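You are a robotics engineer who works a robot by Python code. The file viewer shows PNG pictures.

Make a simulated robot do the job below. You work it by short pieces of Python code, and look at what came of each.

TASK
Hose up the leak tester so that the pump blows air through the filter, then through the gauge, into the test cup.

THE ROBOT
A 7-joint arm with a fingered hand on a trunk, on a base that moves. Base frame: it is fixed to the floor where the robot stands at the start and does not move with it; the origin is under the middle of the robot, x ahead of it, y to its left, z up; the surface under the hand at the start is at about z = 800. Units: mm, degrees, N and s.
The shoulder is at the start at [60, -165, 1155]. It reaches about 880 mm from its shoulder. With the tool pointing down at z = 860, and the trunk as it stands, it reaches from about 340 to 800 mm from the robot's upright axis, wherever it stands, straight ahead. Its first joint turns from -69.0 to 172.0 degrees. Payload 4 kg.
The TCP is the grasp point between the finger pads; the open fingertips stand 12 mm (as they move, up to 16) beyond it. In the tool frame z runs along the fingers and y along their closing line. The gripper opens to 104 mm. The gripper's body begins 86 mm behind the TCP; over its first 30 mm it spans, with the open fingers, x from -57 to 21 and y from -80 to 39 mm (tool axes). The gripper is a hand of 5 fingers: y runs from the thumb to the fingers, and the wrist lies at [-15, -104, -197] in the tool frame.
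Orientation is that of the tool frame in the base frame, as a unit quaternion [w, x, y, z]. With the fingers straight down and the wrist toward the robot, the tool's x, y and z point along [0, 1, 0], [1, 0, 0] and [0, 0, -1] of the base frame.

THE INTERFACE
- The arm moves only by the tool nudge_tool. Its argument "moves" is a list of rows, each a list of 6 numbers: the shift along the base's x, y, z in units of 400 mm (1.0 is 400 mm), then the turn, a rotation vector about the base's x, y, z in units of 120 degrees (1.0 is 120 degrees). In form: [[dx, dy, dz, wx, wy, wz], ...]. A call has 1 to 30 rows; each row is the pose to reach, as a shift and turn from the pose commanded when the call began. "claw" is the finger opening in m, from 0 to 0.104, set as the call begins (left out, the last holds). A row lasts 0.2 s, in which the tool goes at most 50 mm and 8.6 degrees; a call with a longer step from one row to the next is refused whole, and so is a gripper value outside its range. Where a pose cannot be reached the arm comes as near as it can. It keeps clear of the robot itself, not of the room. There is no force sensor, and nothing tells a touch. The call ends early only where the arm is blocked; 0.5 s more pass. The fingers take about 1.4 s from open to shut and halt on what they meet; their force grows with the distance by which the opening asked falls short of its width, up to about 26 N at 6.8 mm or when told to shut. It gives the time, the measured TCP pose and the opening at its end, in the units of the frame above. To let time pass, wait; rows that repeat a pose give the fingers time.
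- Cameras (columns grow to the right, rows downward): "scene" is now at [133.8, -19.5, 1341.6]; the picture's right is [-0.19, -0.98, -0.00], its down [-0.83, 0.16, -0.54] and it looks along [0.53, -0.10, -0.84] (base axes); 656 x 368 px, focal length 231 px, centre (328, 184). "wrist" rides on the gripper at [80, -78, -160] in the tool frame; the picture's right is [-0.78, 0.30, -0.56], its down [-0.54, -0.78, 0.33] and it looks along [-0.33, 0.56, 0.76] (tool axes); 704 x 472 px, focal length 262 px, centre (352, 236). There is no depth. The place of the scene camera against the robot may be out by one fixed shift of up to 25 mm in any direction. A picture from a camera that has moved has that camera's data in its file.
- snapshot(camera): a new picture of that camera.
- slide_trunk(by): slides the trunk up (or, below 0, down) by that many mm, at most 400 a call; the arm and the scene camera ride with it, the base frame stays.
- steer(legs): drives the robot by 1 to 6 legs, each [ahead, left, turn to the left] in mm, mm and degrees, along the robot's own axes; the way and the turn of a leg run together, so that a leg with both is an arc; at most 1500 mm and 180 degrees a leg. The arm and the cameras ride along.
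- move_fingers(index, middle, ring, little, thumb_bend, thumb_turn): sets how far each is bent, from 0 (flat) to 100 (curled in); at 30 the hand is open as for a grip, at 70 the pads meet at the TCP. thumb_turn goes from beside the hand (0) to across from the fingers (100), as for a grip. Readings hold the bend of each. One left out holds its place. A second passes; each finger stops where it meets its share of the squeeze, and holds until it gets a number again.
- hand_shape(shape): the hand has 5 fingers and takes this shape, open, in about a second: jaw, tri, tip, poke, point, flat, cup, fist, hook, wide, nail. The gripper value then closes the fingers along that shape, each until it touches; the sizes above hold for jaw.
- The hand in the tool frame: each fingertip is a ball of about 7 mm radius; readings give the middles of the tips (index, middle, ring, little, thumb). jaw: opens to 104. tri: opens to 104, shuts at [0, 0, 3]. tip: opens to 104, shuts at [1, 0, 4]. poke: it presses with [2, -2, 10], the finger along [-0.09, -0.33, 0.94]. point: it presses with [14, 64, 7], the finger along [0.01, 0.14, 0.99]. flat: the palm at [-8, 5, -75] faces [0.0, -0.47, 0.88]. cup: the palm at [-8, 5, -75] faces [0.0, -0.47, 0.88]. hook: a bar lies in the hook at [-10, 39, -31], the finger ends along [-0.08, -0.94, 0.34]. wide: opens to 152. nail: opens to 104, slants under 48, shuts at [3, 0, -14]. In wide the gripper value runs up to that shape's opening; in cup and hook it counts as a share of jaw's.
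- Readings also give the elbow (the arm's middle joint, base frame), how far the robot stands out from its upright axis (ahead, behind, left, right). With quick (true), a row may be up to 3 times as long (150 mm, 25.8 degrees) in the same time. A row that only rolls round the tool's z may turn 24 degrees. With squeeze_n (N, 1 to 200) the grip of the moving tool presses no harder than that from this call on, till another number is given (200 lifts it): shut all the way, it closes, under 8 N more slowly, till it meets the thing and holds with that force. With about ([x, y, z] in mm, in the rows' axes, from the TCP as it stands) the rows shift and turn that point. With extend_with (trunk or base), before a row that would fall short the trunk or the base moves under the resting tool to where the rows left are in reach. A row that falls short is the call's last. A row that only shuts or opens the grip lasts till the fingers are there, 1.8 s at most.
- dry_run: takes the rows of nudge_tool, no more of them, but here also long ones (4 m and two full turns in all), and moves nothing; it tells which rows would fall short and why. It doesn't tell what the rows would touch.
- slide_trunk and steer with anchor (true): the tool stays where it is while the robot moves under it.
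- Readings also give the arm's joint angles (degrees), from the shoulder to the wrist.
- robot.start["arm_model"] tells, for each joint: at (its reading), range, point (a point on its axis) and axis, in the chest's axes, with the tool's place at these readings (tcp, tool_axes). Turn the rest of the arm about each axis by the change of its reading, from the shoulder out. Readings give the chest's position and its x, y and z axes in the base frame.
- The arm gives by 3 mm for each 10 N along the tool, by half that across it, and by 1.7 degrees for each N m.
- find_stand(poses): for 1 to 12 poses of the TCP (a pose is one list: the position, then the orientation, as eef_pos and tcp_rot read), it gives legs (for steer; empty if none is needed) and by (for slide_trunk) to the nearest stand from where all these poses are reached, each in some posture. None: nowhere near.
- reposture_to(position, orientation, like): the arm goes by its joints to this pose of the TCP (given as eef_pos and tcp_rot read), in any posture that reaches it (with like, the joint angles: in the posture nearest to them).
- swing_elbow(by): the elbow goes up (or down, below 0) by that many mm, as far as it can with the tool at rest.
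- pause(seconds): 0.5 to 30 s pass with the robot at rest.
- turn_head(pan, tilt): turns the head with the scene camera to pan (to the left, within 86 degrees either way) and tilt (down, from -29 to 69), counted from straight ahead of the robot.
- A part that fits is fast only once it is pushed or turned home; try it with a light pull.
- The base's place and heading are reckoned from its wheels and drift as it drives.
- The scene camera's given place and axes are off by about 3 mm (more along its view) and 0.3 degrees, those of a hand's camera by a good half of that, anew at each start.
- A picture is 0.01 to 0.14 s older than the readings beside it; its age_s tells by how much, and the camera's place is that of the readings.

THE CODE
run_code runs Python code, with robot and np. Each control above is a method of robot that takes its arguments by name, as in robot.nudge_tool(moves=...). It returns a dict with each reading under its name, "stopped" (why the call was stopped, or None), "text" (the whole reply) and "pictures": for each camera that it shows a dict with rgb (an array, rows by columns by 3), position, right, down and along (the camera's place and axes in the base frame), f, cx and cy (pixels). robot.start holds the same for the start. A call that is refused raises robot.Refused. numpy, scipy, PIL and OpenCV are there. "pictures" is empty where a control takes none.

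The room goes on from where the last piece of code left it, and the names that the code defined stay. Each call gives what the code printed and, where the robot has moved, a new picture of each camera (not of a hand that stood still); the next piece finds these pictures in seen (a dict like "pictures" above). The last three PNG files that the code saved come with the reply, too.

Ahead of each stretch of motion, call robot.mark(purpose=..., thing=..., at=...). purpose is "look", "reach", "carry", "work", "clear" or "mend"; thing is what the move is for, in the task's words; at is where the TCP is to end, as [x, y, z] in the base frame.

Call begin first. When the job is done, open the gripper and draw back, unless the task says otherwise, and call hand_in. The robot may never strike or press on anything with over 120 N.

Request:
begin()

```text
The code runs in /workdir/runs/start0.
t: 0.0
eef_pos: [478.3, -207.3, 1175.5]
tcp_rot: [-0.002, 0.707, 0.707, 0.001]
finger_gap: 103.7
shape: jaw
bend: [30.0, 30.0, 30.0, 30.0, 30.0, 97.0]
fingertips: [[6.2, 57.9, 3.6], [-11.3, 59.2, 4.5], [-28.0, 59.6, -0.9], [-43.2, 57.0, -19.3], [-0.5, -59.5, 2.2]]
joint angles: [-11.0, 130.5, 33.3, 115.6, 106.3, -60.3, 48.4]
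elbow: [124.1, -416.9, 1375.9]
trunk travel left (down, up): [-650.0, 260.0]
robot x, y, heading: [-2.5, 2.4, -0.1]
stands out: [555.0, 240.0, 240.0, 501.0]
chest position: [2.7, -3.1, 1155.4]
chest axes: [[1.0, 0.0, -0.0015], [0.0, 1.0, 0.003], [0.0015, -0.003, 1.0]]
head pan, tilt: [-10.7, 57.3]
at 0 s; pictures: scene, wrist
```

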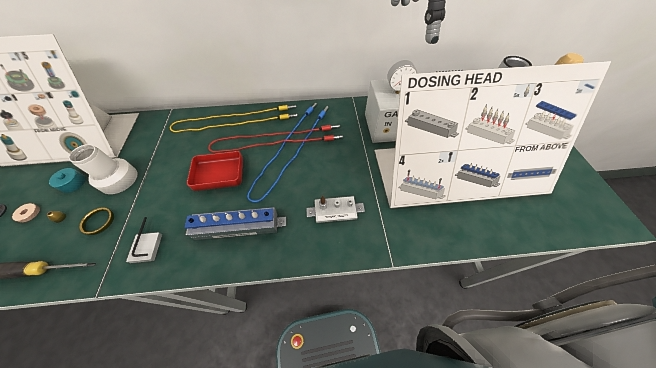

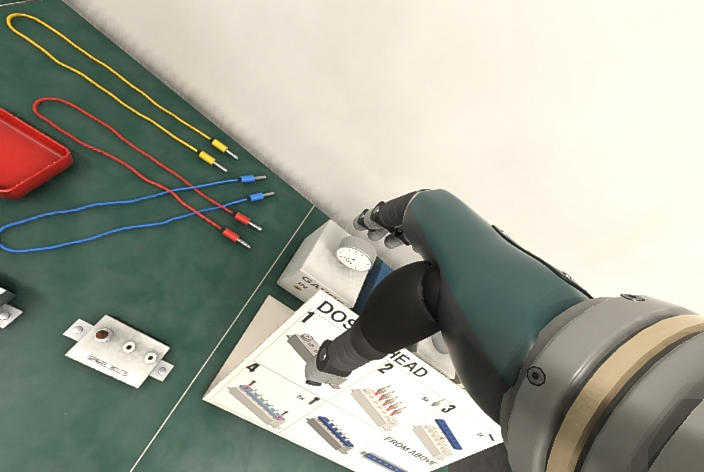

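```python
from PIL import Image
import json
print({k:v for k,v in robot.start.items() if k not in('pictures',)})
def save(rgb,name,scale=2,box=None):
    im=Image.fromarray(np.asarray(rgb).astype('uint8'))
    if box: im=im.crop(box)
    im=im.resize((int(im.width*scale),int(im.height*scale)),Image.LANCZOS)
    im.save(name)
P=robot.start['pictures']
for k in P: print(k,{a:b for a,b in P[k].items() if a!='rgb'})
save(P['scene']['rgb'],'s.png',2.5)
save(P['wrist']['rgb'],'w.png',2)
```

```text
{'stopped': None, 'text': 't: 0.0\neef_pos: [478.3, -207.3, 1175.5]\ntcp_rot: [-0.002, 0.707, 0.707, 0.001]\nfinger_gap: 103.7\nshape: jaw\nbend: [30.0, 30.0, 30.0, 30.0, 30.0, 97.0]\nfingertips: [[6.2, 57.9, 3.6], [-11.3, 59.2, 4.5], [-28.0, 59.6, -0.9], [-43.2, 57.0, -19.3], [-0.5, -59.5, 2.2]]\njoint angles: [-11.0, 130.5, 33.3, 115.6, 106.3, -60.3, 48.4]\nelbow: [124.1, -416.9, 1375.9]\ntrunk travel left (down, up): [-650.0, 260.0]\nrobot x, y, heading: [-2.5, 2.4, -0.1]\nstands out: [555.0, 240.0, 240.0, 501.0]\nchest position: [2.7, -3.1, 1155.4]\nchest axes: [[1.0, 0.0, -0.0015], [0.0, 1.0, 0.003], [0.0015, -0.003, 1.0]]\nhead pan, tilt: [-10.7, 57.3]', 't': 0.0, 'eef_pos': [478.3, -207.3, 1175.5], 'tcp_rot': [-0.002, 0.707, 0.707, 0.001], 'finger_gap': 103.7, 'shape': 'jaw', 'bend': [30.0, 30.0, 30.0, 30.0, 30.0, 97.0], 'fingertips': [[6.2, 57.9, 3.6], [-11.3, 59.2, 4.5], [-28.0, 59.6, -0.9], [-43.2, 57.0, -19.3], [-0.5, -59.5, 2.2]], 'joint angles': [-11.0, 130.5, 33.3, 115.6, 106.3, -60.3, 48.4], 'elbow': [124.1, -416.9, 1375.9], 'trunk travel left (down, up)': [-650.0, 260.0], 'robot x, y, heading': [-2.5, 2.4, -0.1], 'stands out': [555.0, 240.0, 240.0, 501.0], 'chest position': [2.7, -3.1, 1155.4], 'chest axes': [[1.0, 0.0, -0.0015], [0.0, 1.0, 0.003], [0.0015, -0.003,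 1.0]], 'head pan, tilt': [-10.7, 57.3], 'arm_model': {'at': [-10.99, 130.55, 33.28, 115.59, 106.33, -60.29, 48.41], 'range': [[-66.0, 170.0], [-23.0, 147.0], [-147.0, 147.0], [2.0, 144.0], [-164.0, 164.0], [-115.0, 115.0], [-172.0, 172.0]], 'point': [[58.2, -91.6, 0.3], [58.2, -161.6, 0.5], [70.8, -238.9, 65.8], [118.0, -412.1, 223.3], [205.7, -356.2, 231.8], [370.7, -214.8, 220.7], [403.8, -215.0, 176.8]], 'axis': [[0.0, -1.0, 0.003], [-0.9819, 0.0006, 0.1891], [0.123, -0.758, 0.6406], [-0.4187, 0.5456, 0.726], [0.7584, 0.6498, -0.051], [0.5971, -0.6613, 0.454], [0.6028, -0.0034, -0.7979]], 'slides': [False, False, False, False, False, False, False], 'tcp': [475.4, -200.7, 23.5], 'tool_axes': [[-0.0007, 1.0, -0.0048], [1.0, 0.0007, 0.0013], [0.0013, -0.0048, -1.0]]}}
scene {'position': array([ 133.8,  -19.5, 1341.6]), 'right': array([-0.1856, -0.9826, -0.0026]), 'down': array([-0.8277,  0.1578, -0.5385]), 'along': array([ 0.5296, -0.0978, -0.8426]), 'f': 230.6, 'cx': 328.0, 'cy': 184.0, 'age_s': 0.038}
wrist {'position': array([ 401.6, -126.6, 1336.6]), 'right': array([ 0.2979, -0.7769,  0.5547]), 'down': array([-0.7777, -0.5345, -0.3311]), 'along': array([ 0.5536, -0.3327, -0.7633]), 'f': 261.7, 'cx': 352.0, 'cy': 236.0, 'age_s': 0.026}
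at 0 s; pictures: s.png, w.png
```

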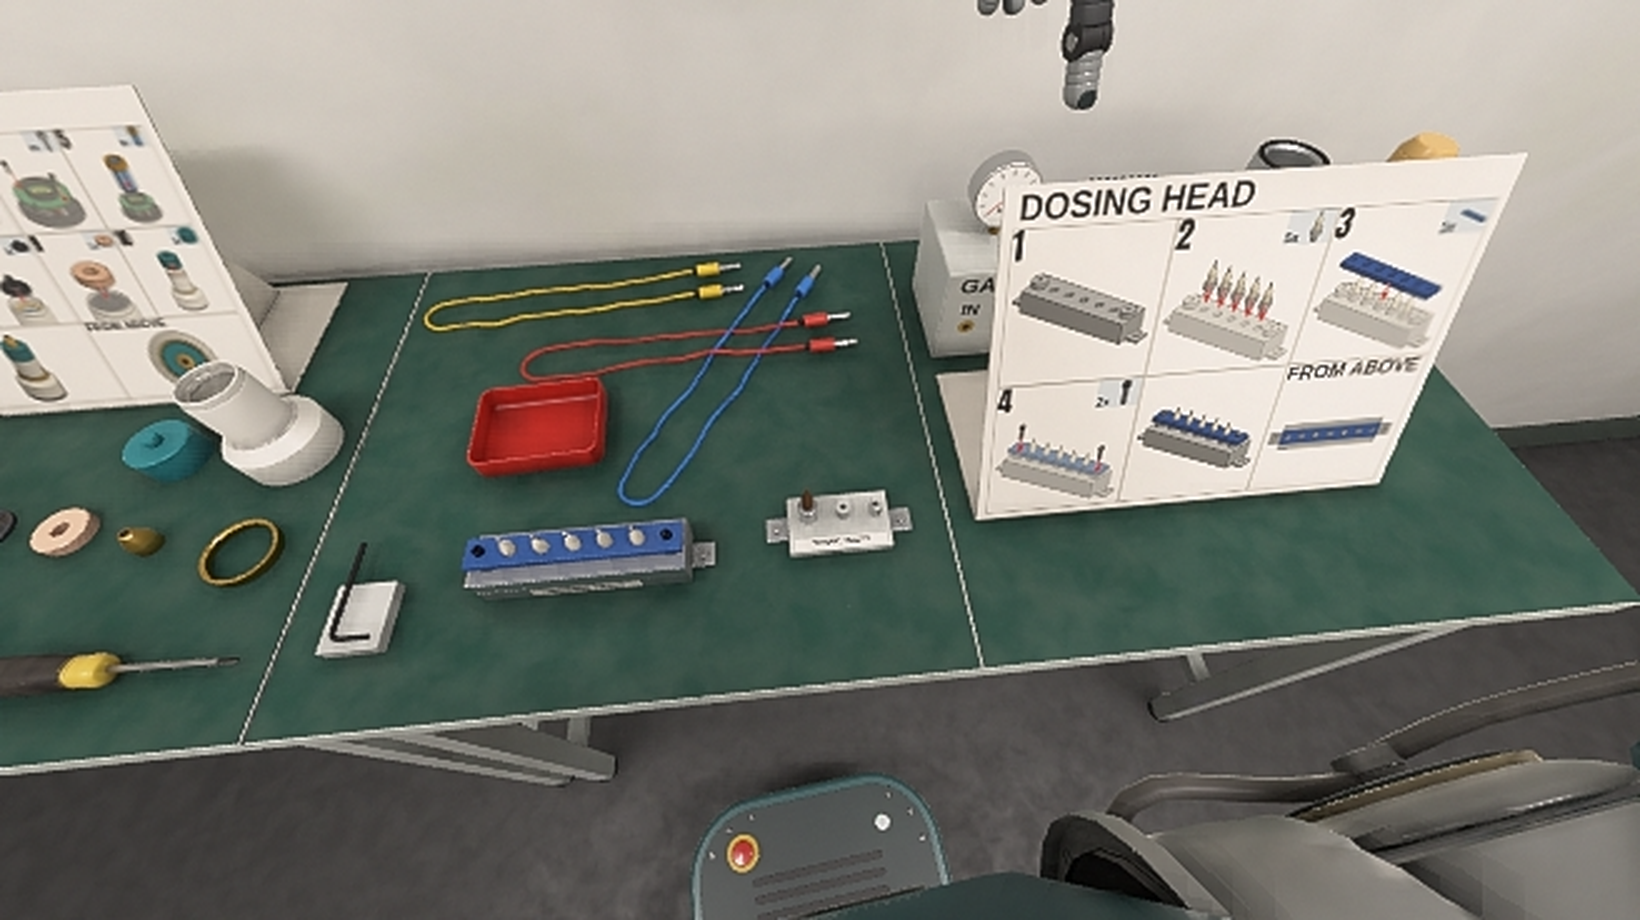

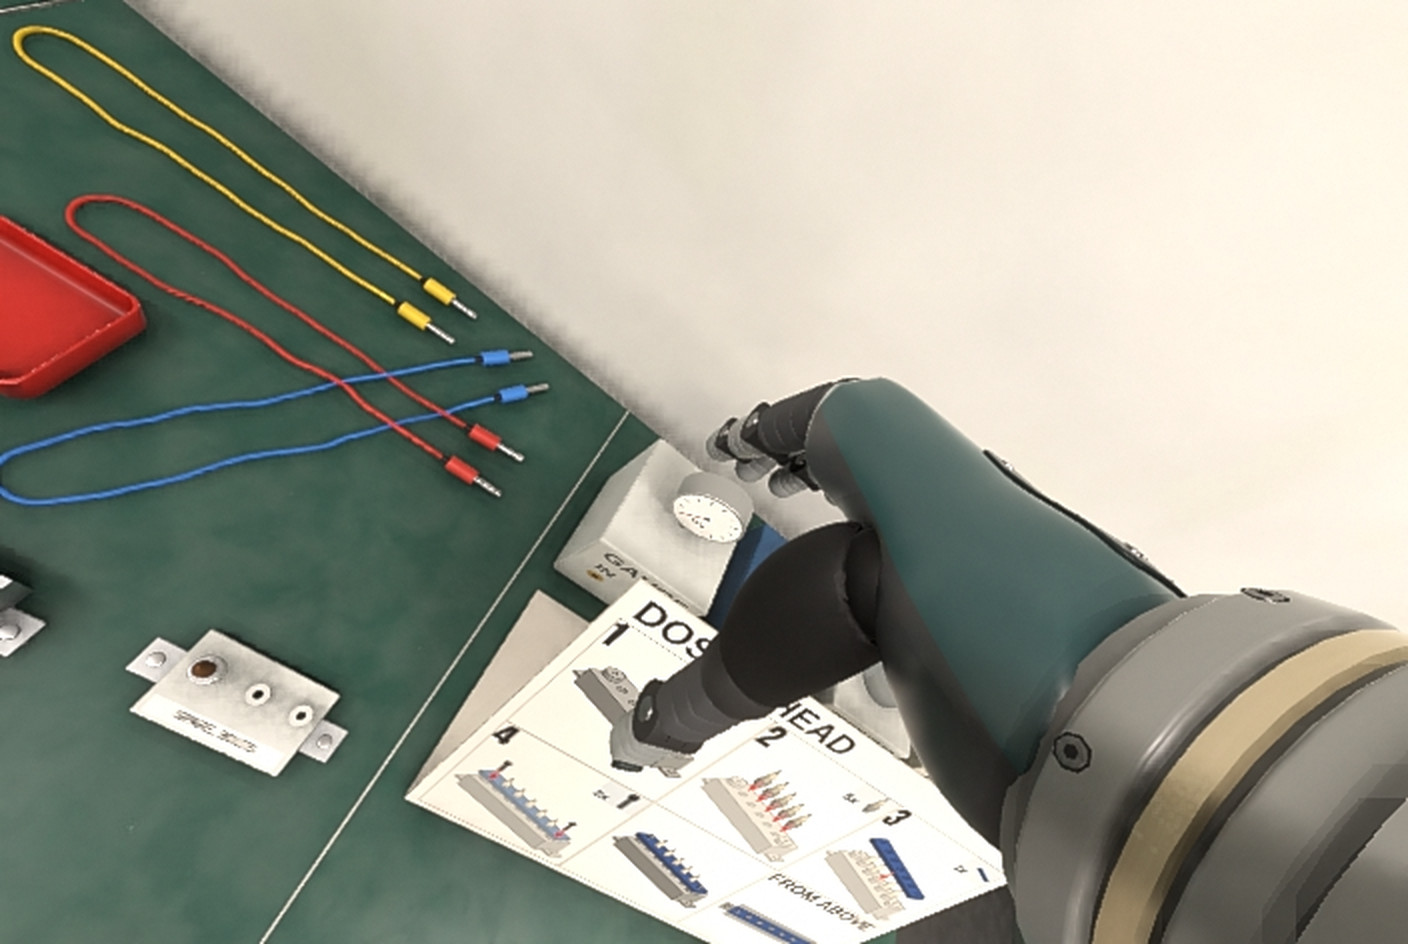

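```python
def ray(c,u,v):
    d=np.array(c['along'])+np.array(c['right'])*(u-c['cx'])/c['f']+np.array(c['down'])*(v-c['cy'])/c['f']
    return np.array(c['position'],float),d/np.linalg.norm(d)
def onz(c,u,v,z=800):
    o,d=ray(c,u,v); return o+d*(z-o[2])/d[2]
def proj(c,p):
    q=np.array(p,float)-c['position']; z=q@c['along']
    return np.array([c['cx']+c['f']*(q@c['right'])/z,c['cy']+c['f']*(q@c['down'])/z])
def tri(obs):
    A=np.zeros((3,3));b=np.zeros(3)
    for c,u,v in obs:
        o,d=ray(c,u,v);M=np.eye(3)-np.outer(d,d);A+=M;b+=M@o
    p=np.linalg.solve(A,b)
    return p,[np.round(proj(c,p)-[u,v],1) for c,u,v in obs]
np.set_printoptions(precision=1,suppress=True)
S0=P['scene'];W0=P['wrist']
pts={'card BL':((976,519),(405,798)),'card backL':((937,375),(540,591)),'gauge FL':((930,356),(555,566)),'card TL':((1006,186),(641,581)),'gaugeIN':((965,326),(596,574)),
'y1':((708,270),(438,292)),'y2':((711,292),(414,316)),'b1':((774,277),(495,358)),'b2':((804,288),(512,394)),'r1':((816,319),(485,437)),'r2':((821,345),(461,471)),'line back':((883,243),(627,411)),'gauge top BL':((927,202),(662,440))}
for k,(a,b) in pts.items():
    print(k,tri([(S0,a[0]/2.5,a[1]/2.5),(W0,b[0]/2,b[1]/2)]),onz(S0,a[0]/2.5,a[1]/2.5))
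for k,a in {'card BR':(1380,483),'front edge':(982,667),'front edge2':(243,742),'right corner':(1638,598),'right back':(1437,368)}.items(): print(k,onz(S0,a[0]/2.5,a[1]/2.5))
```

```text
card BL (array([ 360.7, -216.6,  826.5]), [array([-0.9, -0.1]), array([0.9, 1.1])]) [ 371.7 -229.   800. ]
card backL (array([ 542.1, -231.9,  834. ]), [array([-0.2, -0. ]), array([0.2, 0.3])]) [ 569.2 -246.8  800. ]
gauge FL (array([ 569.6, -232.2,  836.4]), [array([ 0.1, -0. ]), array([-0.1, -0.1])]) [ 601.  -247.3  800. ]
card TL (array([ 496.7, -223. , 1094.7]), [array([-1.2,  0.1]), array([1.4, 1.5])]) [ 929.5 -471.1  800. ]
gaugeIN (array([ 564.7, -261.1,  883.9]), [array([-0.6, -0. ]), array([0.6, 0.7])]) [ 643.1 -307.3  800. ]
y1 (array([759.1,   7.7, 843. ]), [array([1.2, 0.6]), array([-1.1, -2.1])]) [817.1  14.  800. ]
y2 (array([720.5,   8.1, 840.3]), [array([1.1, 0.5]), array([-1.1, -1.8])]) [770.8  13.7 800. ]
b1 (array([728.4, -73.4, 845.2]), [array([0.9, 0.3]), array([-0.8, -1.3])]) [784.9 -75.5 800. ]
b2 (array([ 704.2, -107.4,  842.8]), [array([0.7, 0.2]), array([-0.6, -0.9])]) [ 754.7 -112.9  800. ]
r1 (array([ 645. , -111.2,  845.3]), [array([0.4, 0.1]), array([-0.4, -0.6])]) [ 692.5 -118.2  800. ]
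r2 (array([ 604.6, -110.5,  841.9]), [array([0.7, 0.2]), array([-0.8, -1. ])]) [ 645.3 -116.   800. ]
line back (array([ 762.2, -221.2,  851.8]), [array([-0.2, -0.1]), array([0.2, 0.3])]) [ 828.3 -243.3  800. ]
gauge top BL (array([ 672.8, -238.1,  966.6]), [array([0.1, 0. ]), array([-0.1, -0.1])]) [ 912.4 -335.1  800. ]
card BR [ 331.5 -673.2  800. ]
front edge [ 228.  -185.2  800. ]
front edge2 [286.2 453.1 800. ]
right corner [ 171.6 -827.2  800. ]
right back [ 464.  -857.2  800. ]
at 0 s; pictures: none, as the robot has not moved
```

```python
robot.mark(purpose="look",thing="leak tester",at=[478,-207,1175])
r=robot.turn_head(pan=-45,tilt=40)
print(r['text'])
S1=r['pictures']['scene']
save(S1['rgb'],'s.png',2.5)
```

```text
t: 1.4
eef_pos: [478.2, -207.4, 1175.4]
tcp_rot: [-0.002, 0.707, 0.707, 0.0]
finger_gap: 103.7
shape: jaw
bend: [30.0, 30.0, 30.0, 30.0, 30.0, 97.0]
fingertips: [[6.2, 57.9, 3.6], [-11.3, 59.2, 4.5], [-28.0, 59.6, -0.9], [-43.2, 57.0, -19.3], [-0.5, -59.5, 2.2]]
joint angles: [-11.0, 130.5, 33.3, 115.6, 106.4, -60.3, 48.4]
elbow: [124.1, -416.9, 1375.9]
trunk travel left (down, up): [-650.0, 260.0]
robot x, y, heading: [-2.5, 2.4, -0.1]
stands out: [555.0, 240.0, 240.0, 502.0]
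chest position: [2.7, -3.2, 1155.4]
chest axes: [[1.0, 0.0, -0.0015], [0.0, 1.0, 0.003], [0.0015, -0.003, 1.0]]
head pan, tilt: [-45.0, 39.9]
Traceback (most recent call last):
  File "code3", line 5, in <module>
    S1=r['pictures']['scene']
       ~~~~~~~~~~~~~^^^^^^^^^
KeyError: 'scene'
at 1 s; pictures: scene, wrist
```

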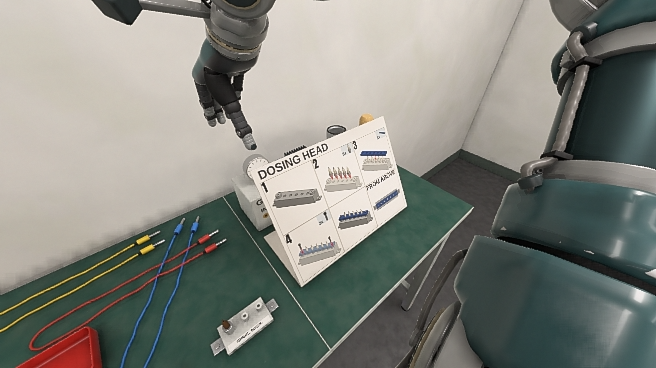

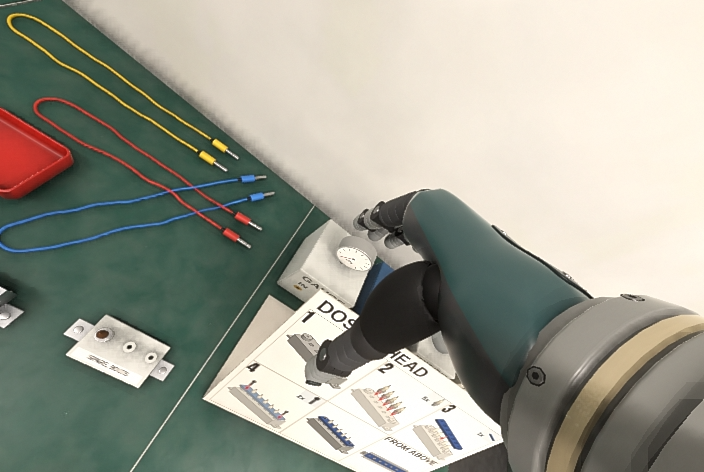

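```python
S1=seen['scene']
print({a:b for a,b in S1.items() if a!='rgb'})
save(S1['rgb'],'s.png',5,(200,90,490,310))
save(W0['rgb'],'w.png',5,(190,200,480,420))
save(S0['rgb'],'s0.png',5,(350,30,640,230))
```

```text
{'position': array([ 125.8,  -77.9, 1370.1]), 'right': array([-0.7, -0.7, -0. ]), 'down': array([-0.5,  0.5, -0.8]), 'along': array([ 0.5, -0.5, -0.6]), 'f': 230.6, 'cx': 328.0, 'cy': 184.0, 'age_s': 0.043}
at 1 s; pictures: s.png, w.png, s0.png
```

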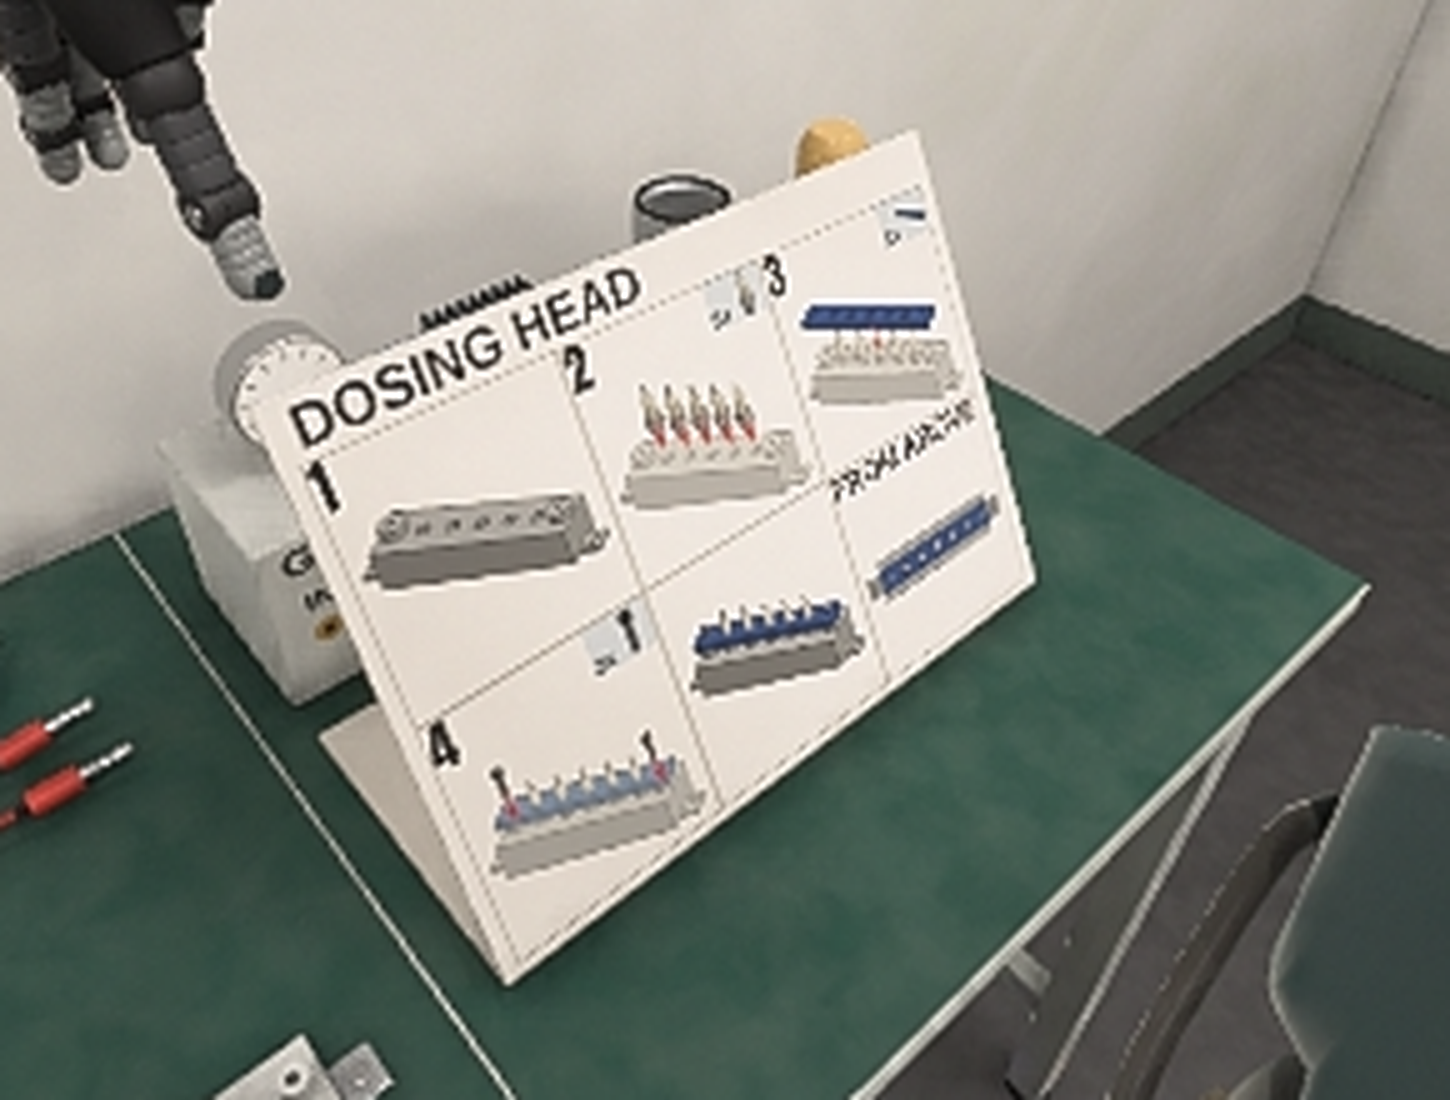

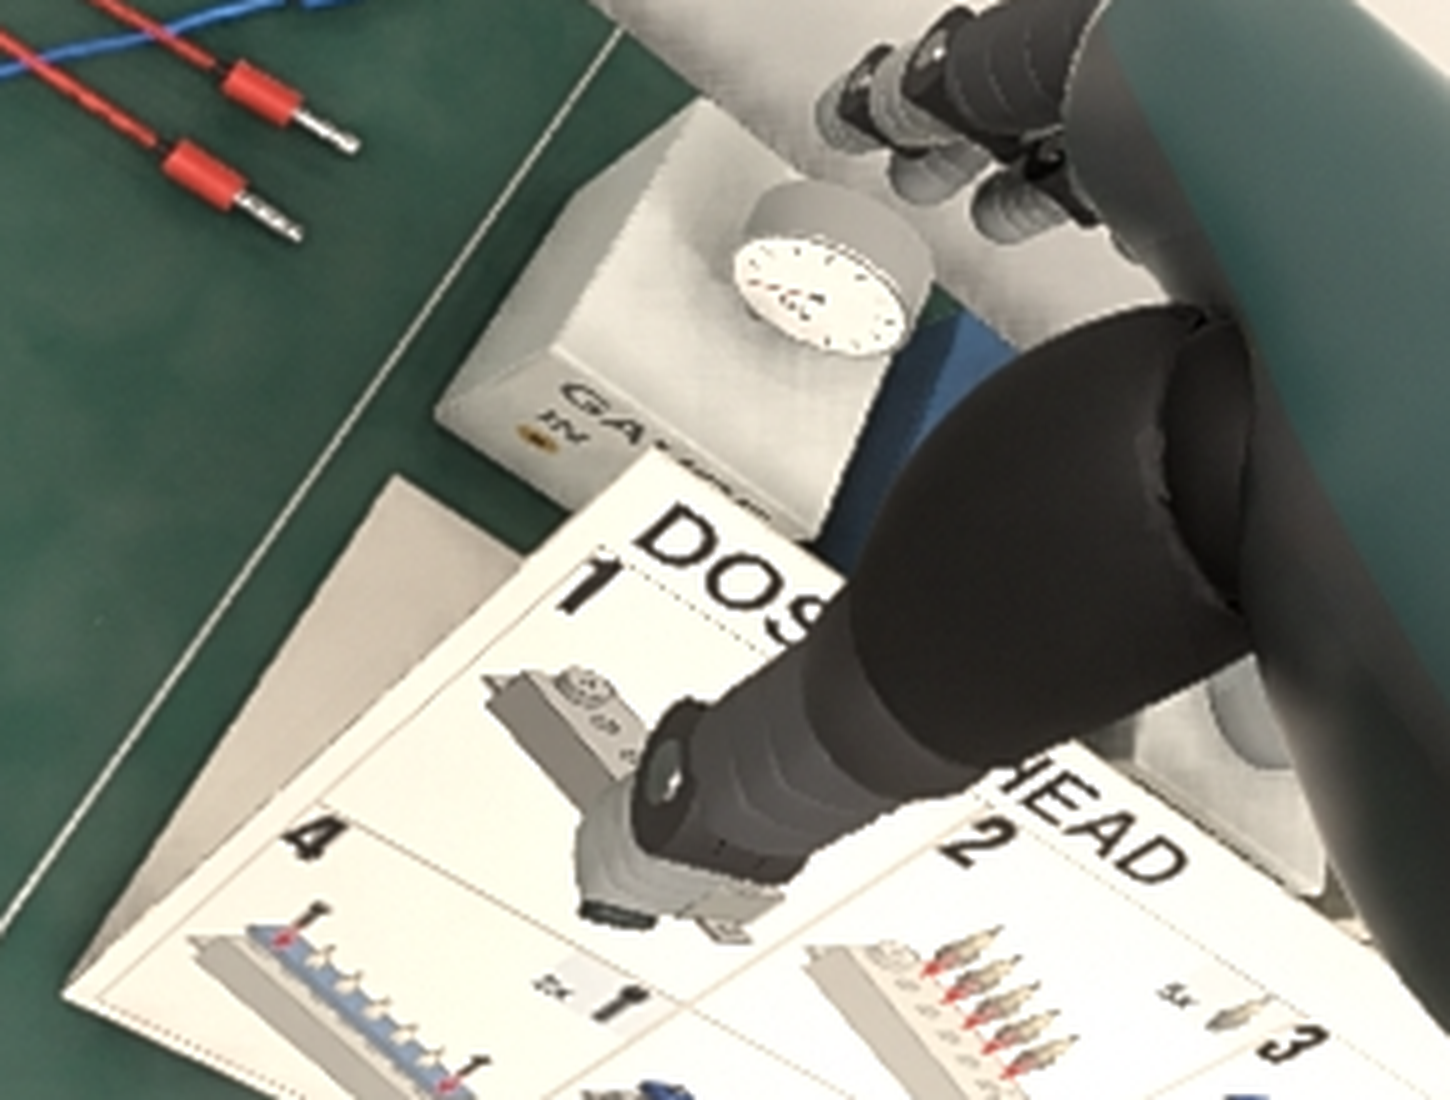

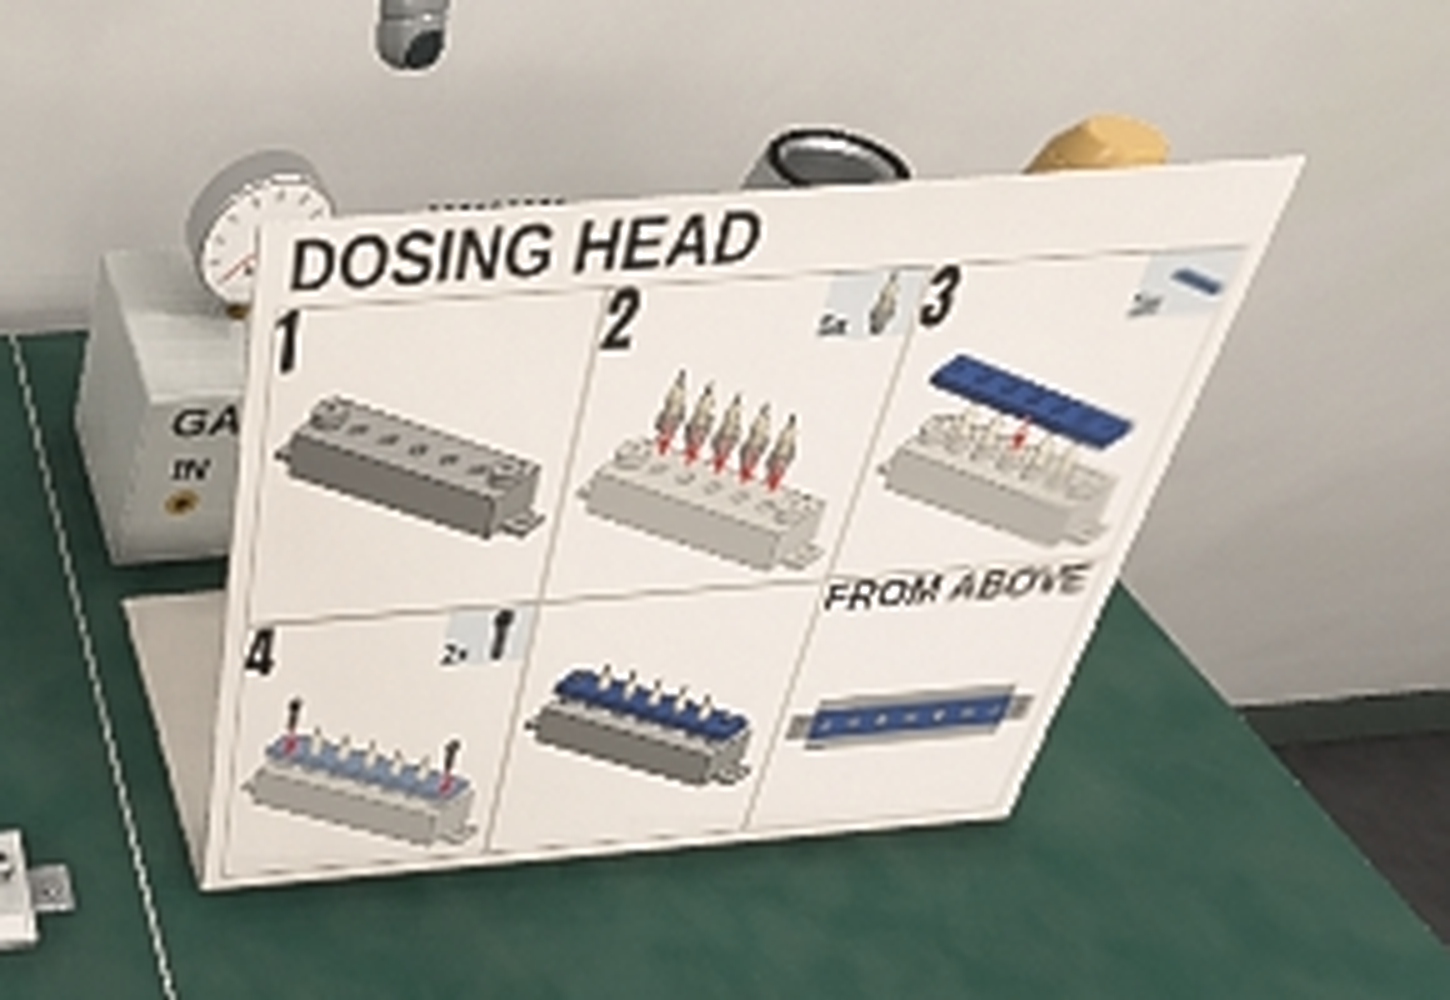

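```python
robot.mark(purpose="look",thing="bench",at=[478,-207,1175])
r=robot.turn_head(pan=45,tilt=38)
S2=robot.snapshot(camera='scene')['pictures']['scene']
save(S2['rgb'],'s.png',2.5)
```

```text
at 3 s; pictures: scene, wrist, s.png
```

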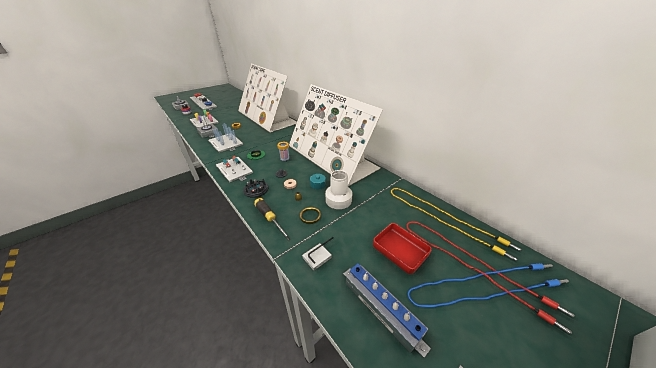

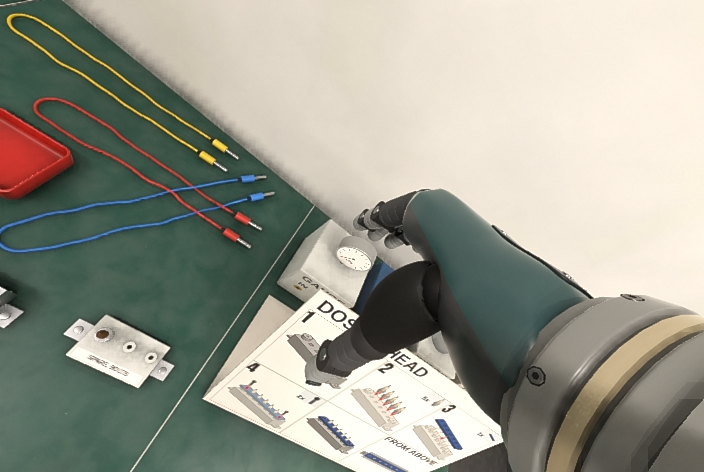

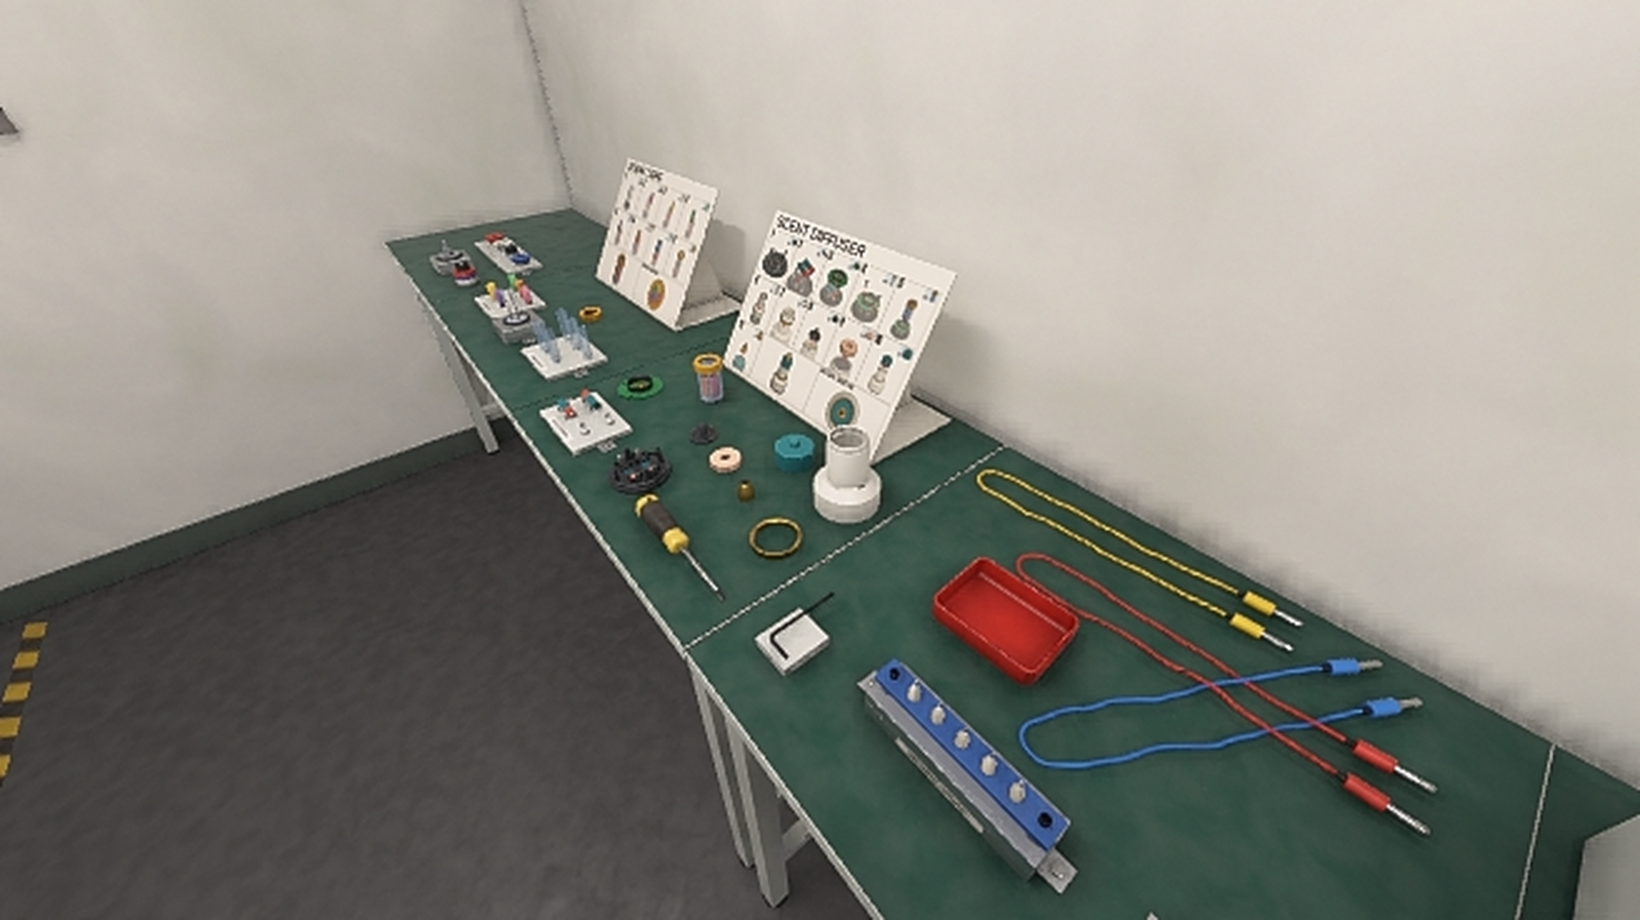

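```python
from scipy.spatial.transform import Rotation as Rot, Slerp
np.set_printoptions(precision=2,suppress=True)
def q2R(q): return Rot.from_quat([q[1],q[2],q[3],q[0]])
def R2q(R):
    q=R.as_quat(); return [float(q[3]),float(q[0]),float(q[1]),float(q[2])]
class St: pass
st=St()
st.p=np.array(robot.start['eef_pos']);st.R=q2R(robot.start['tcp_rot']);st.r=robot.start
def upd(r):
    st.r=r; st.mp=np.array(r['eef_pos']); st.mR=q2R(r['tcp_rot'])
upd(robot.start)
def sync():
    st.p=st.mp.copy(); st.R=st.mR
def path(wps,v=40,w=7.5,p0=None,R0=None,ease=True,smooth=0):
    """waypoints (p,R) -> list of absolute poses, one per row"""
    p0=st.p if p0 is None else p0; R0=st.R if R0 is None else R0
    ps=[np.array(p0,float)];Rs=[R0]
    for p,R in wps:
        ps.append(np.array(p,float));Rs.append(Rs[-1] if R is None else R)
    L=[max(np.linalg.norm(ps[i+1]-ps[i])/v,np.degrees((Rs[i+1]*Rs[i].inv()).magnitude())/w,1e-6) for i in range(len(ps)-1)]
    T=np.r_[0,np.cumsum(L)]; tot=T[-1]
    sl=Slerp(T,Rot.concatenate(Rs))
    if ease and tot>1.5:
        n=int(np.ceil(tot+1.0)); s=np.ones(n); s[0]=0.55; s[-1]=0.45
        ts=np.cumsum(s)/s.sum()*tot
    else:
        n=max(1,int(np.ceil(tot-1e-6))); ts=np.arange(1,n+1)/n*tot
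    ts=np.clip(ts,0,tot)
    pa=np.array(ps)
    f=lambda t: np.array([np.interp(t,T,pa[:,k]) for k in range(3)])
    out=[]
    for t in ts:
        h=min(smooth,t,tot-t)
        p=np.mean([f(t+d) for d in np.linspace(-h,h,7)],0) if h>0 else f(t)
        out.append((p,sl([t])[0]))
    return out
def rows(poses):
    return [[*map(float,(p-st.p)/400),*map(float,np.degrees((R*st.R.inv()).as_rotvec())/120)] for p,R in poses]
def run(poses,show=True,**kw):
    for i in range(0,len(poses),30):
        ch=poses[i:i+30]
        r=robot.nudge_tool(moves=rows(ch),**kw); upd(r)
        st.p,st.R=ch[-1][0].copy(),ch[-1][1]
        e=st.mp-st.p; er=np.degrees((st.mR*st.R.inv()).as_rotvec())
        if show or r['stopped']: print('t',r['t'],'pos',st.mp,'err',e,'rot err',er,'gap',r['finger_gap'],'stopped',r['stopped'],'q',r['joint angles'],'elbow',r['elbow'])
        if r['stopped']: print(r['text']); break
    return r
def go(wps,v=40,w=7.5,ease=True,smooth=0,**kw): return run(path(wps,v,w,ease=ease,smooth=smooth),**kw)
def dry(wps):
    r=robot.dry_run(moves=rows([(np.array(p,float),R) for p,R in wps])); print(r['text']); return r
shots={}
def snap(name,cam='wrist'):
    c=dict(robot.snapshot(camera=cam)['pictures'][cam]); 
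    for k in('position','right','down','along'): c[k]=np.array(c[k],float)
    c['tp']=st.mp.copy();c['tR']=st.mR;c['tips']=np.array(st.r['fingertips']);shots[name]=c; return c
Rdown=Rot.from_matrix(np.array([[0,1,0],[1,0,0],[0,0,-1]]).T)
def Rz(a): return Rot.from_euler('z',a,degrees=True)
robot.mark(purpose="look",thing="leak tester behind the card",at=[590,-480,1170])
upd(robot.turn_head(pan=-35,tilt=45))
r=go([([590,-480,1170],Rz(-5)*Rdown)])
W1=snap('W1');S3=snap('S3','scene')
save(W1['rgb'],'w.png',2.2);save(S3['rgb'],'s.png',2.5)
```

```text
t 8.3 pos [ 590.3 -479.7 1171.5] err [0.3 0.3 1.5] rot err [-0.17 -0.15 -0.03] gap 103.7 stopped None q [-29.3, 122.2, 32.5, 68.5, 114.4, -61.7, 2.6] elbow [167.9, -449.6, 1311.1]
at 8 s; pictures: scene, wrist, w.png, s.png
```

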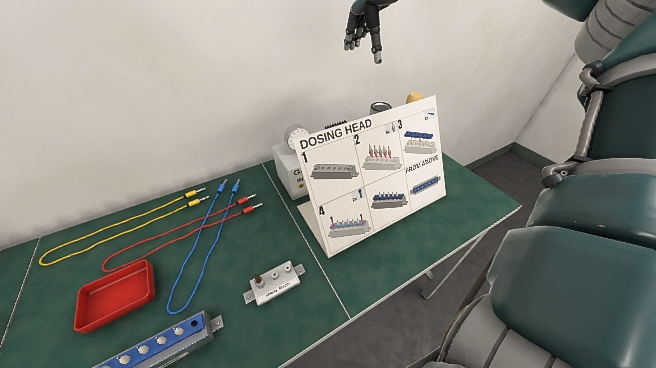

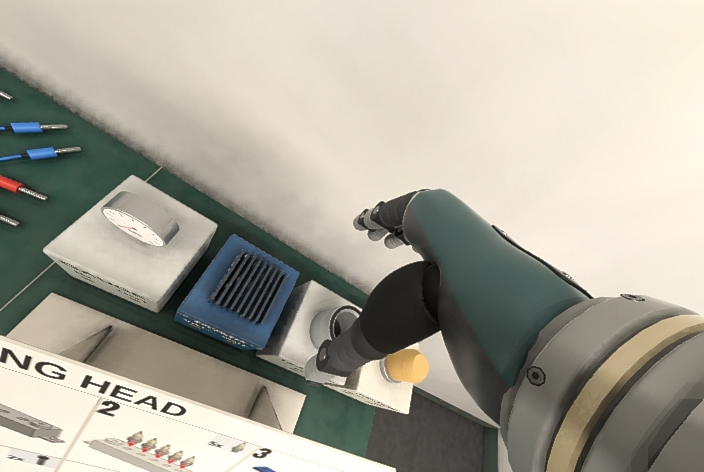

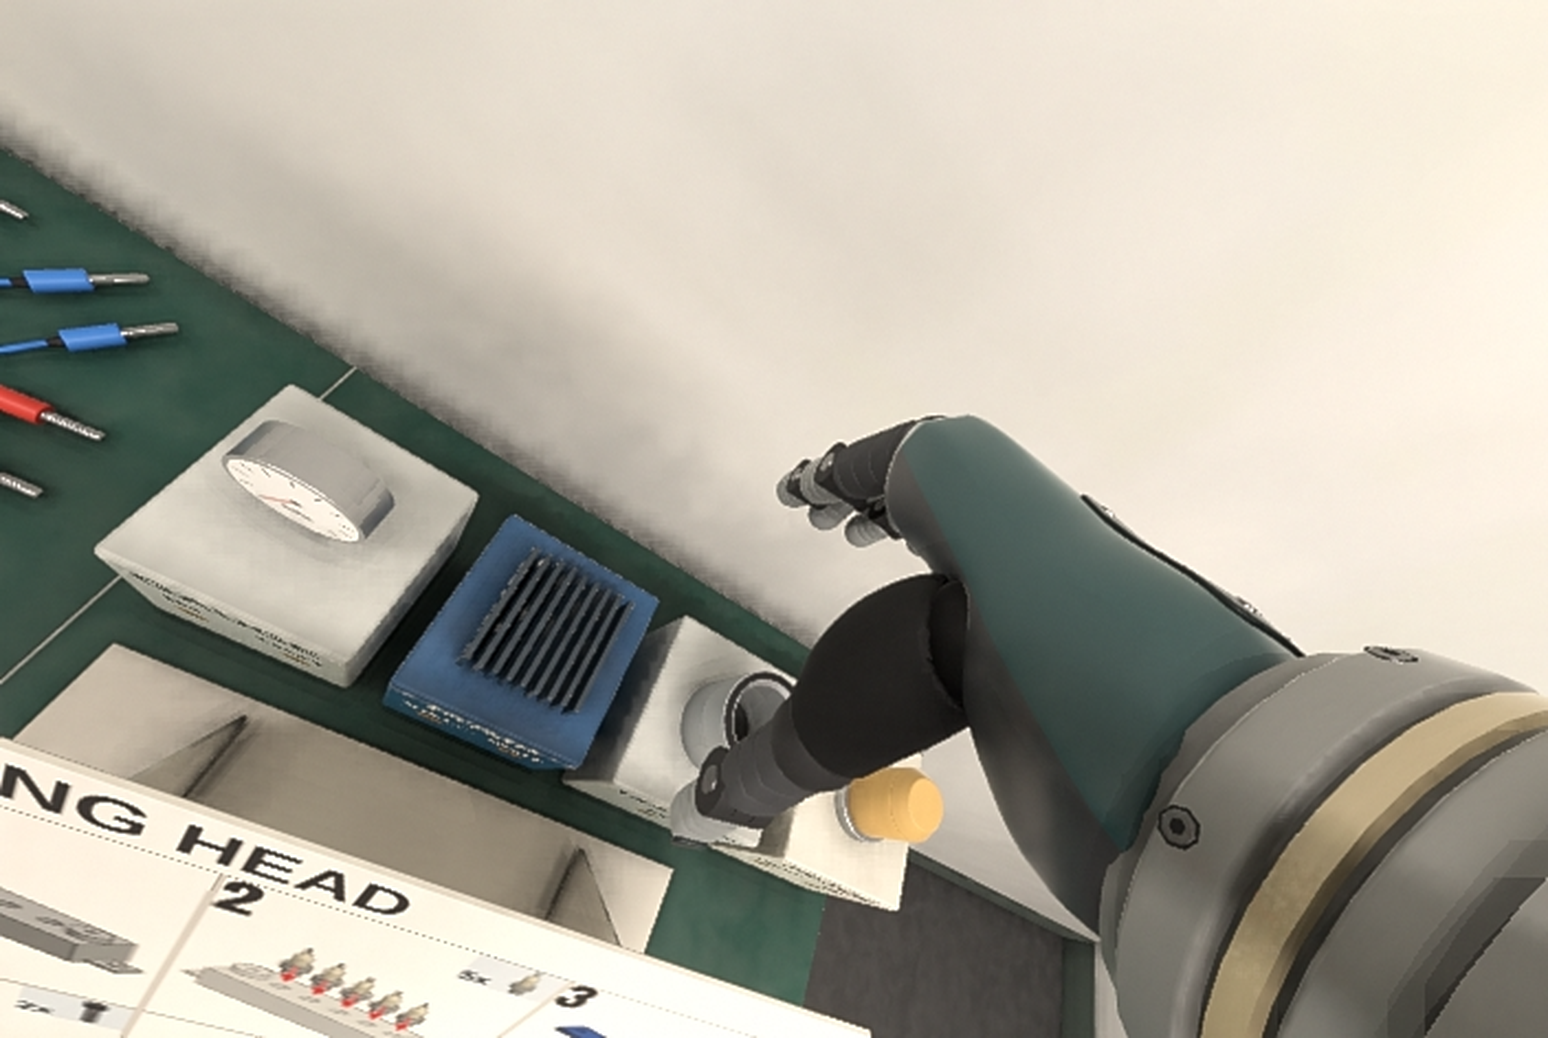

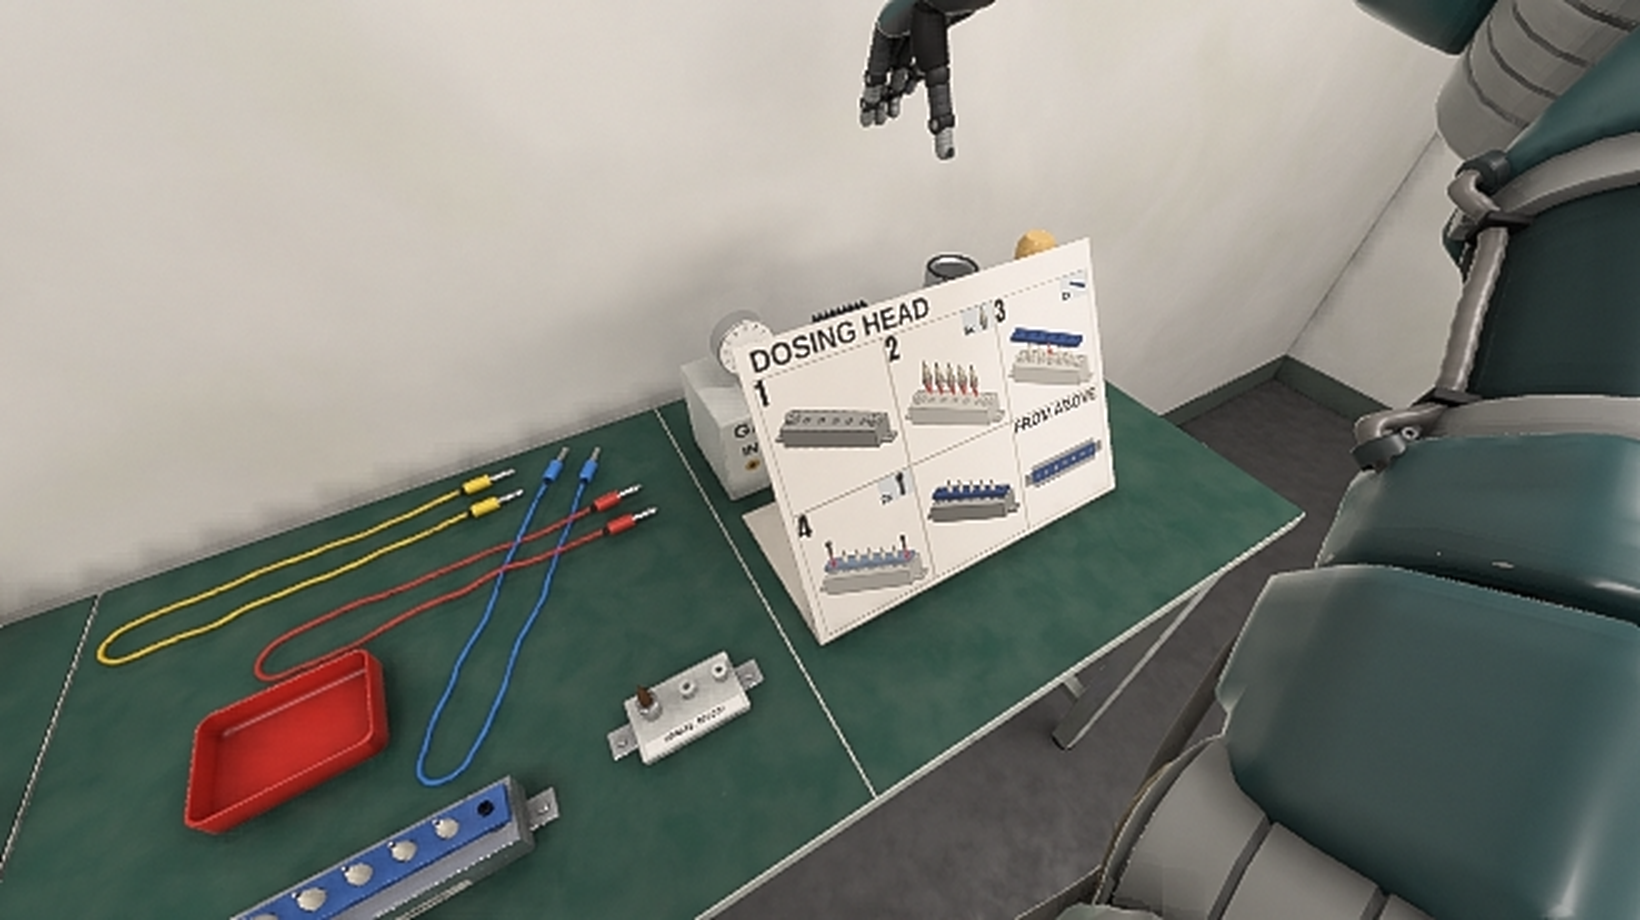

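```python
from scipy.optimize import least_squares
for c in (S0,S1,S2,W0):
    for k in('position','right','down','along'): c[k]=np.array(c[k],float)
cams={'S0':(S0,2.5),'S2':(S2,2.5),'S3':(S3,2.5),'W0':(W0,2),'W1':(W1,2.2)}
ob={
'card BL':{'S0':(976,519),'W0':(405,798),'S3':(823,644)},
'card backL':{'S0':(937,375),'W0':(540,591),'W1':(115,643),'S3':(743,515)},
'card backR':{'W1':(672,868)},
'card TL':{'S0':(1006,186),'W0':(641,581),'S3':(735,346)},
'card TR':{'S0':(1526,153),'S3':(1088,238),'W1':(871,1030)},
'card BR':{'S0':(1380,483),'S3':(1115,488)},
'gauge FLb':{'S0':(930,356),'W0':(555,566),'S3':(732,499)},
'gauge FLt':{'W0':(601,539),'W1':(95,550),'S0':(950,272)},
'gauge BLt':{'S0':(927,202),'W0':(662,440),'W1':(291,385),'S3':(682,365)},
'gauge FRt':{'W0':(707,616),'W1':(344,670)},
'gaugeIN':{'S0':(965,326),'W0':(596,574),'S3':(752,465)},
'b1':{'S0':(774,277),'W0':(495,358),'W1':(56,280),'S2':(1343,667),'S3':(552,471)},
'b2':{'S0':(804,288),'W0':(512,394),'W1':(92,336),'S2':(1383,708),'S3':(589,471)},
'b1t':{'S0':(790,259),'W0':(532,355),'W1':(148,279),'S2':(1381,664),'S3':(566,448)},
'b2t':{'S0':(818,266),'W0':(548,387),'W1':(177,328),'S2':(1421,702),'S3':(597,448)},
'r1t':{'S0':(849,316),'W0':(522,458),'W1':(103,435),'S2':(1436,790),'S3':(639,487)},
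'r2t':{'S0':(857,342),'W0':(500,493),'W1':(41,493),'S2':(1430,832),'S3':(656,510)},
'y1t':{'S0':(740,266),'W0':(476,316),'W1':(27,216),'S2':(1302,623),'S3':(514,472)},
'y2t':{'S0':(743,288),'W0':(453,341),'S2':(1292,648),'S3':(522,492)},
'y1':{'S0':(708,270),'W0':(438,292),'S2':(1260,604),'S3':(478,484)},
'y2':{'S0':(711,292),'W0':(414,316),'S2':(1247,626),'S3':(485,506)},
'r1':{'S0':(816,319),'W0':(485,437),'S2':(1376,756),'S3':(607,499)},
'r2':{'S0':(821,345),'W0':(461,471),'S2':(1366,793),'S3':(621,523)},
'line back':{'S0':(883,243),'W0':(627,411),'W1':(355,368),'S2':(1553,745),'S3':(657,409)},
}
def shifted(c,s):
    d=dict(c); d['position']=c['position']+s; return d
def obsl(k,s):
    return [((shifted(cams[n][0],s) if n[0]=='S' else cams[n][0]),u/cams[n][1],v/cams[n][1]) for n,(u,v) in ob[k].items()]
def res(s):
    out=[]
    for k in ob:
        if len(ob[k])<3: continue
        o=obsl(k,s);p,_=tri(o)
        for c,u,v in o: out+=list(proj(c,p)-[u,v])
    return np.array(out)
f=least_squares(res,np.zeros(3),loss='soft_l1');SH=f.x;print(SH,res(SH).std())
for k in ob:
    if len(ob[k])>1:
        p,e=tri(obsl(k,SH));print(k,p,np.abs(e).max())
# check on fingertips
for i in (0,1,4):
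    t=S3['tp']+S3['tR'].apply(S3['tips'][i]);print(proj(shifted(S3,SH),t)*2.5,proj(S3,t)*2.5,proj(W1,t)*2.2)
```

```text
[  1.04   0.74 -23.13] 0.5398641978102937
card BL [ 359.8  -218.76  803.45] 0.6
card backL [ 550.99 -236.95  800.88] 0.7
card TL [ 510.09 -233.7  1063.12] 1.0
card TR [ 472.15 -649.79 1063.52] 0.5
card BR [ 313.59 -613.41  825.72] 0.4
gauge FLb [ 582.83 -239.24  798.17] 0.6
gauge FLt [ 580.28 -238.76  923.91] 1.7
gauge BLt [ 705.3  -251.54  921.89] 0.6
gauge FRt [ 565.17 -361.46  924.7 ] 1.4
gaugeIN [ 579.72 -270.78  843.88] 0.4
b1 [750.81 -71.69 807.65] 0.9
b2 [ 725.05 -108.53  806.25] 1.0
b1t [785.77 -99.86 804.73] 1.0
b2t [ 760.2  -134.24  806.37] 1.0
r1t [ 665.67 -153.86  803.85] 1.5
r2t [ 618.4  -154.56  804.38] 1.4
y1t [786.62 -29.72 803.08] 1.7
y2t [742.77 -29.18 803.07] 1.3
y1 [781.86  12.41 807.17] 0.7
y2 [740.76  13.34 804.88] 0.8
r1 [ 662.76 -111.66  808.12] 0.8
r2 [ 618.28 -111.16  807.2 ] 0.7
line back [ 803.47 -233.07  796.83] 1.4
[867.73 117.21] [865.31 142.04] [795.01 486.44]
[881.25 115.32] [878.48 139.9 ] [827.74 508.83]
[946.18 147.62] [940.97 174.78] [700.67 810.1 ]
at 8 s; pictures: none, as the robot has not moved
```

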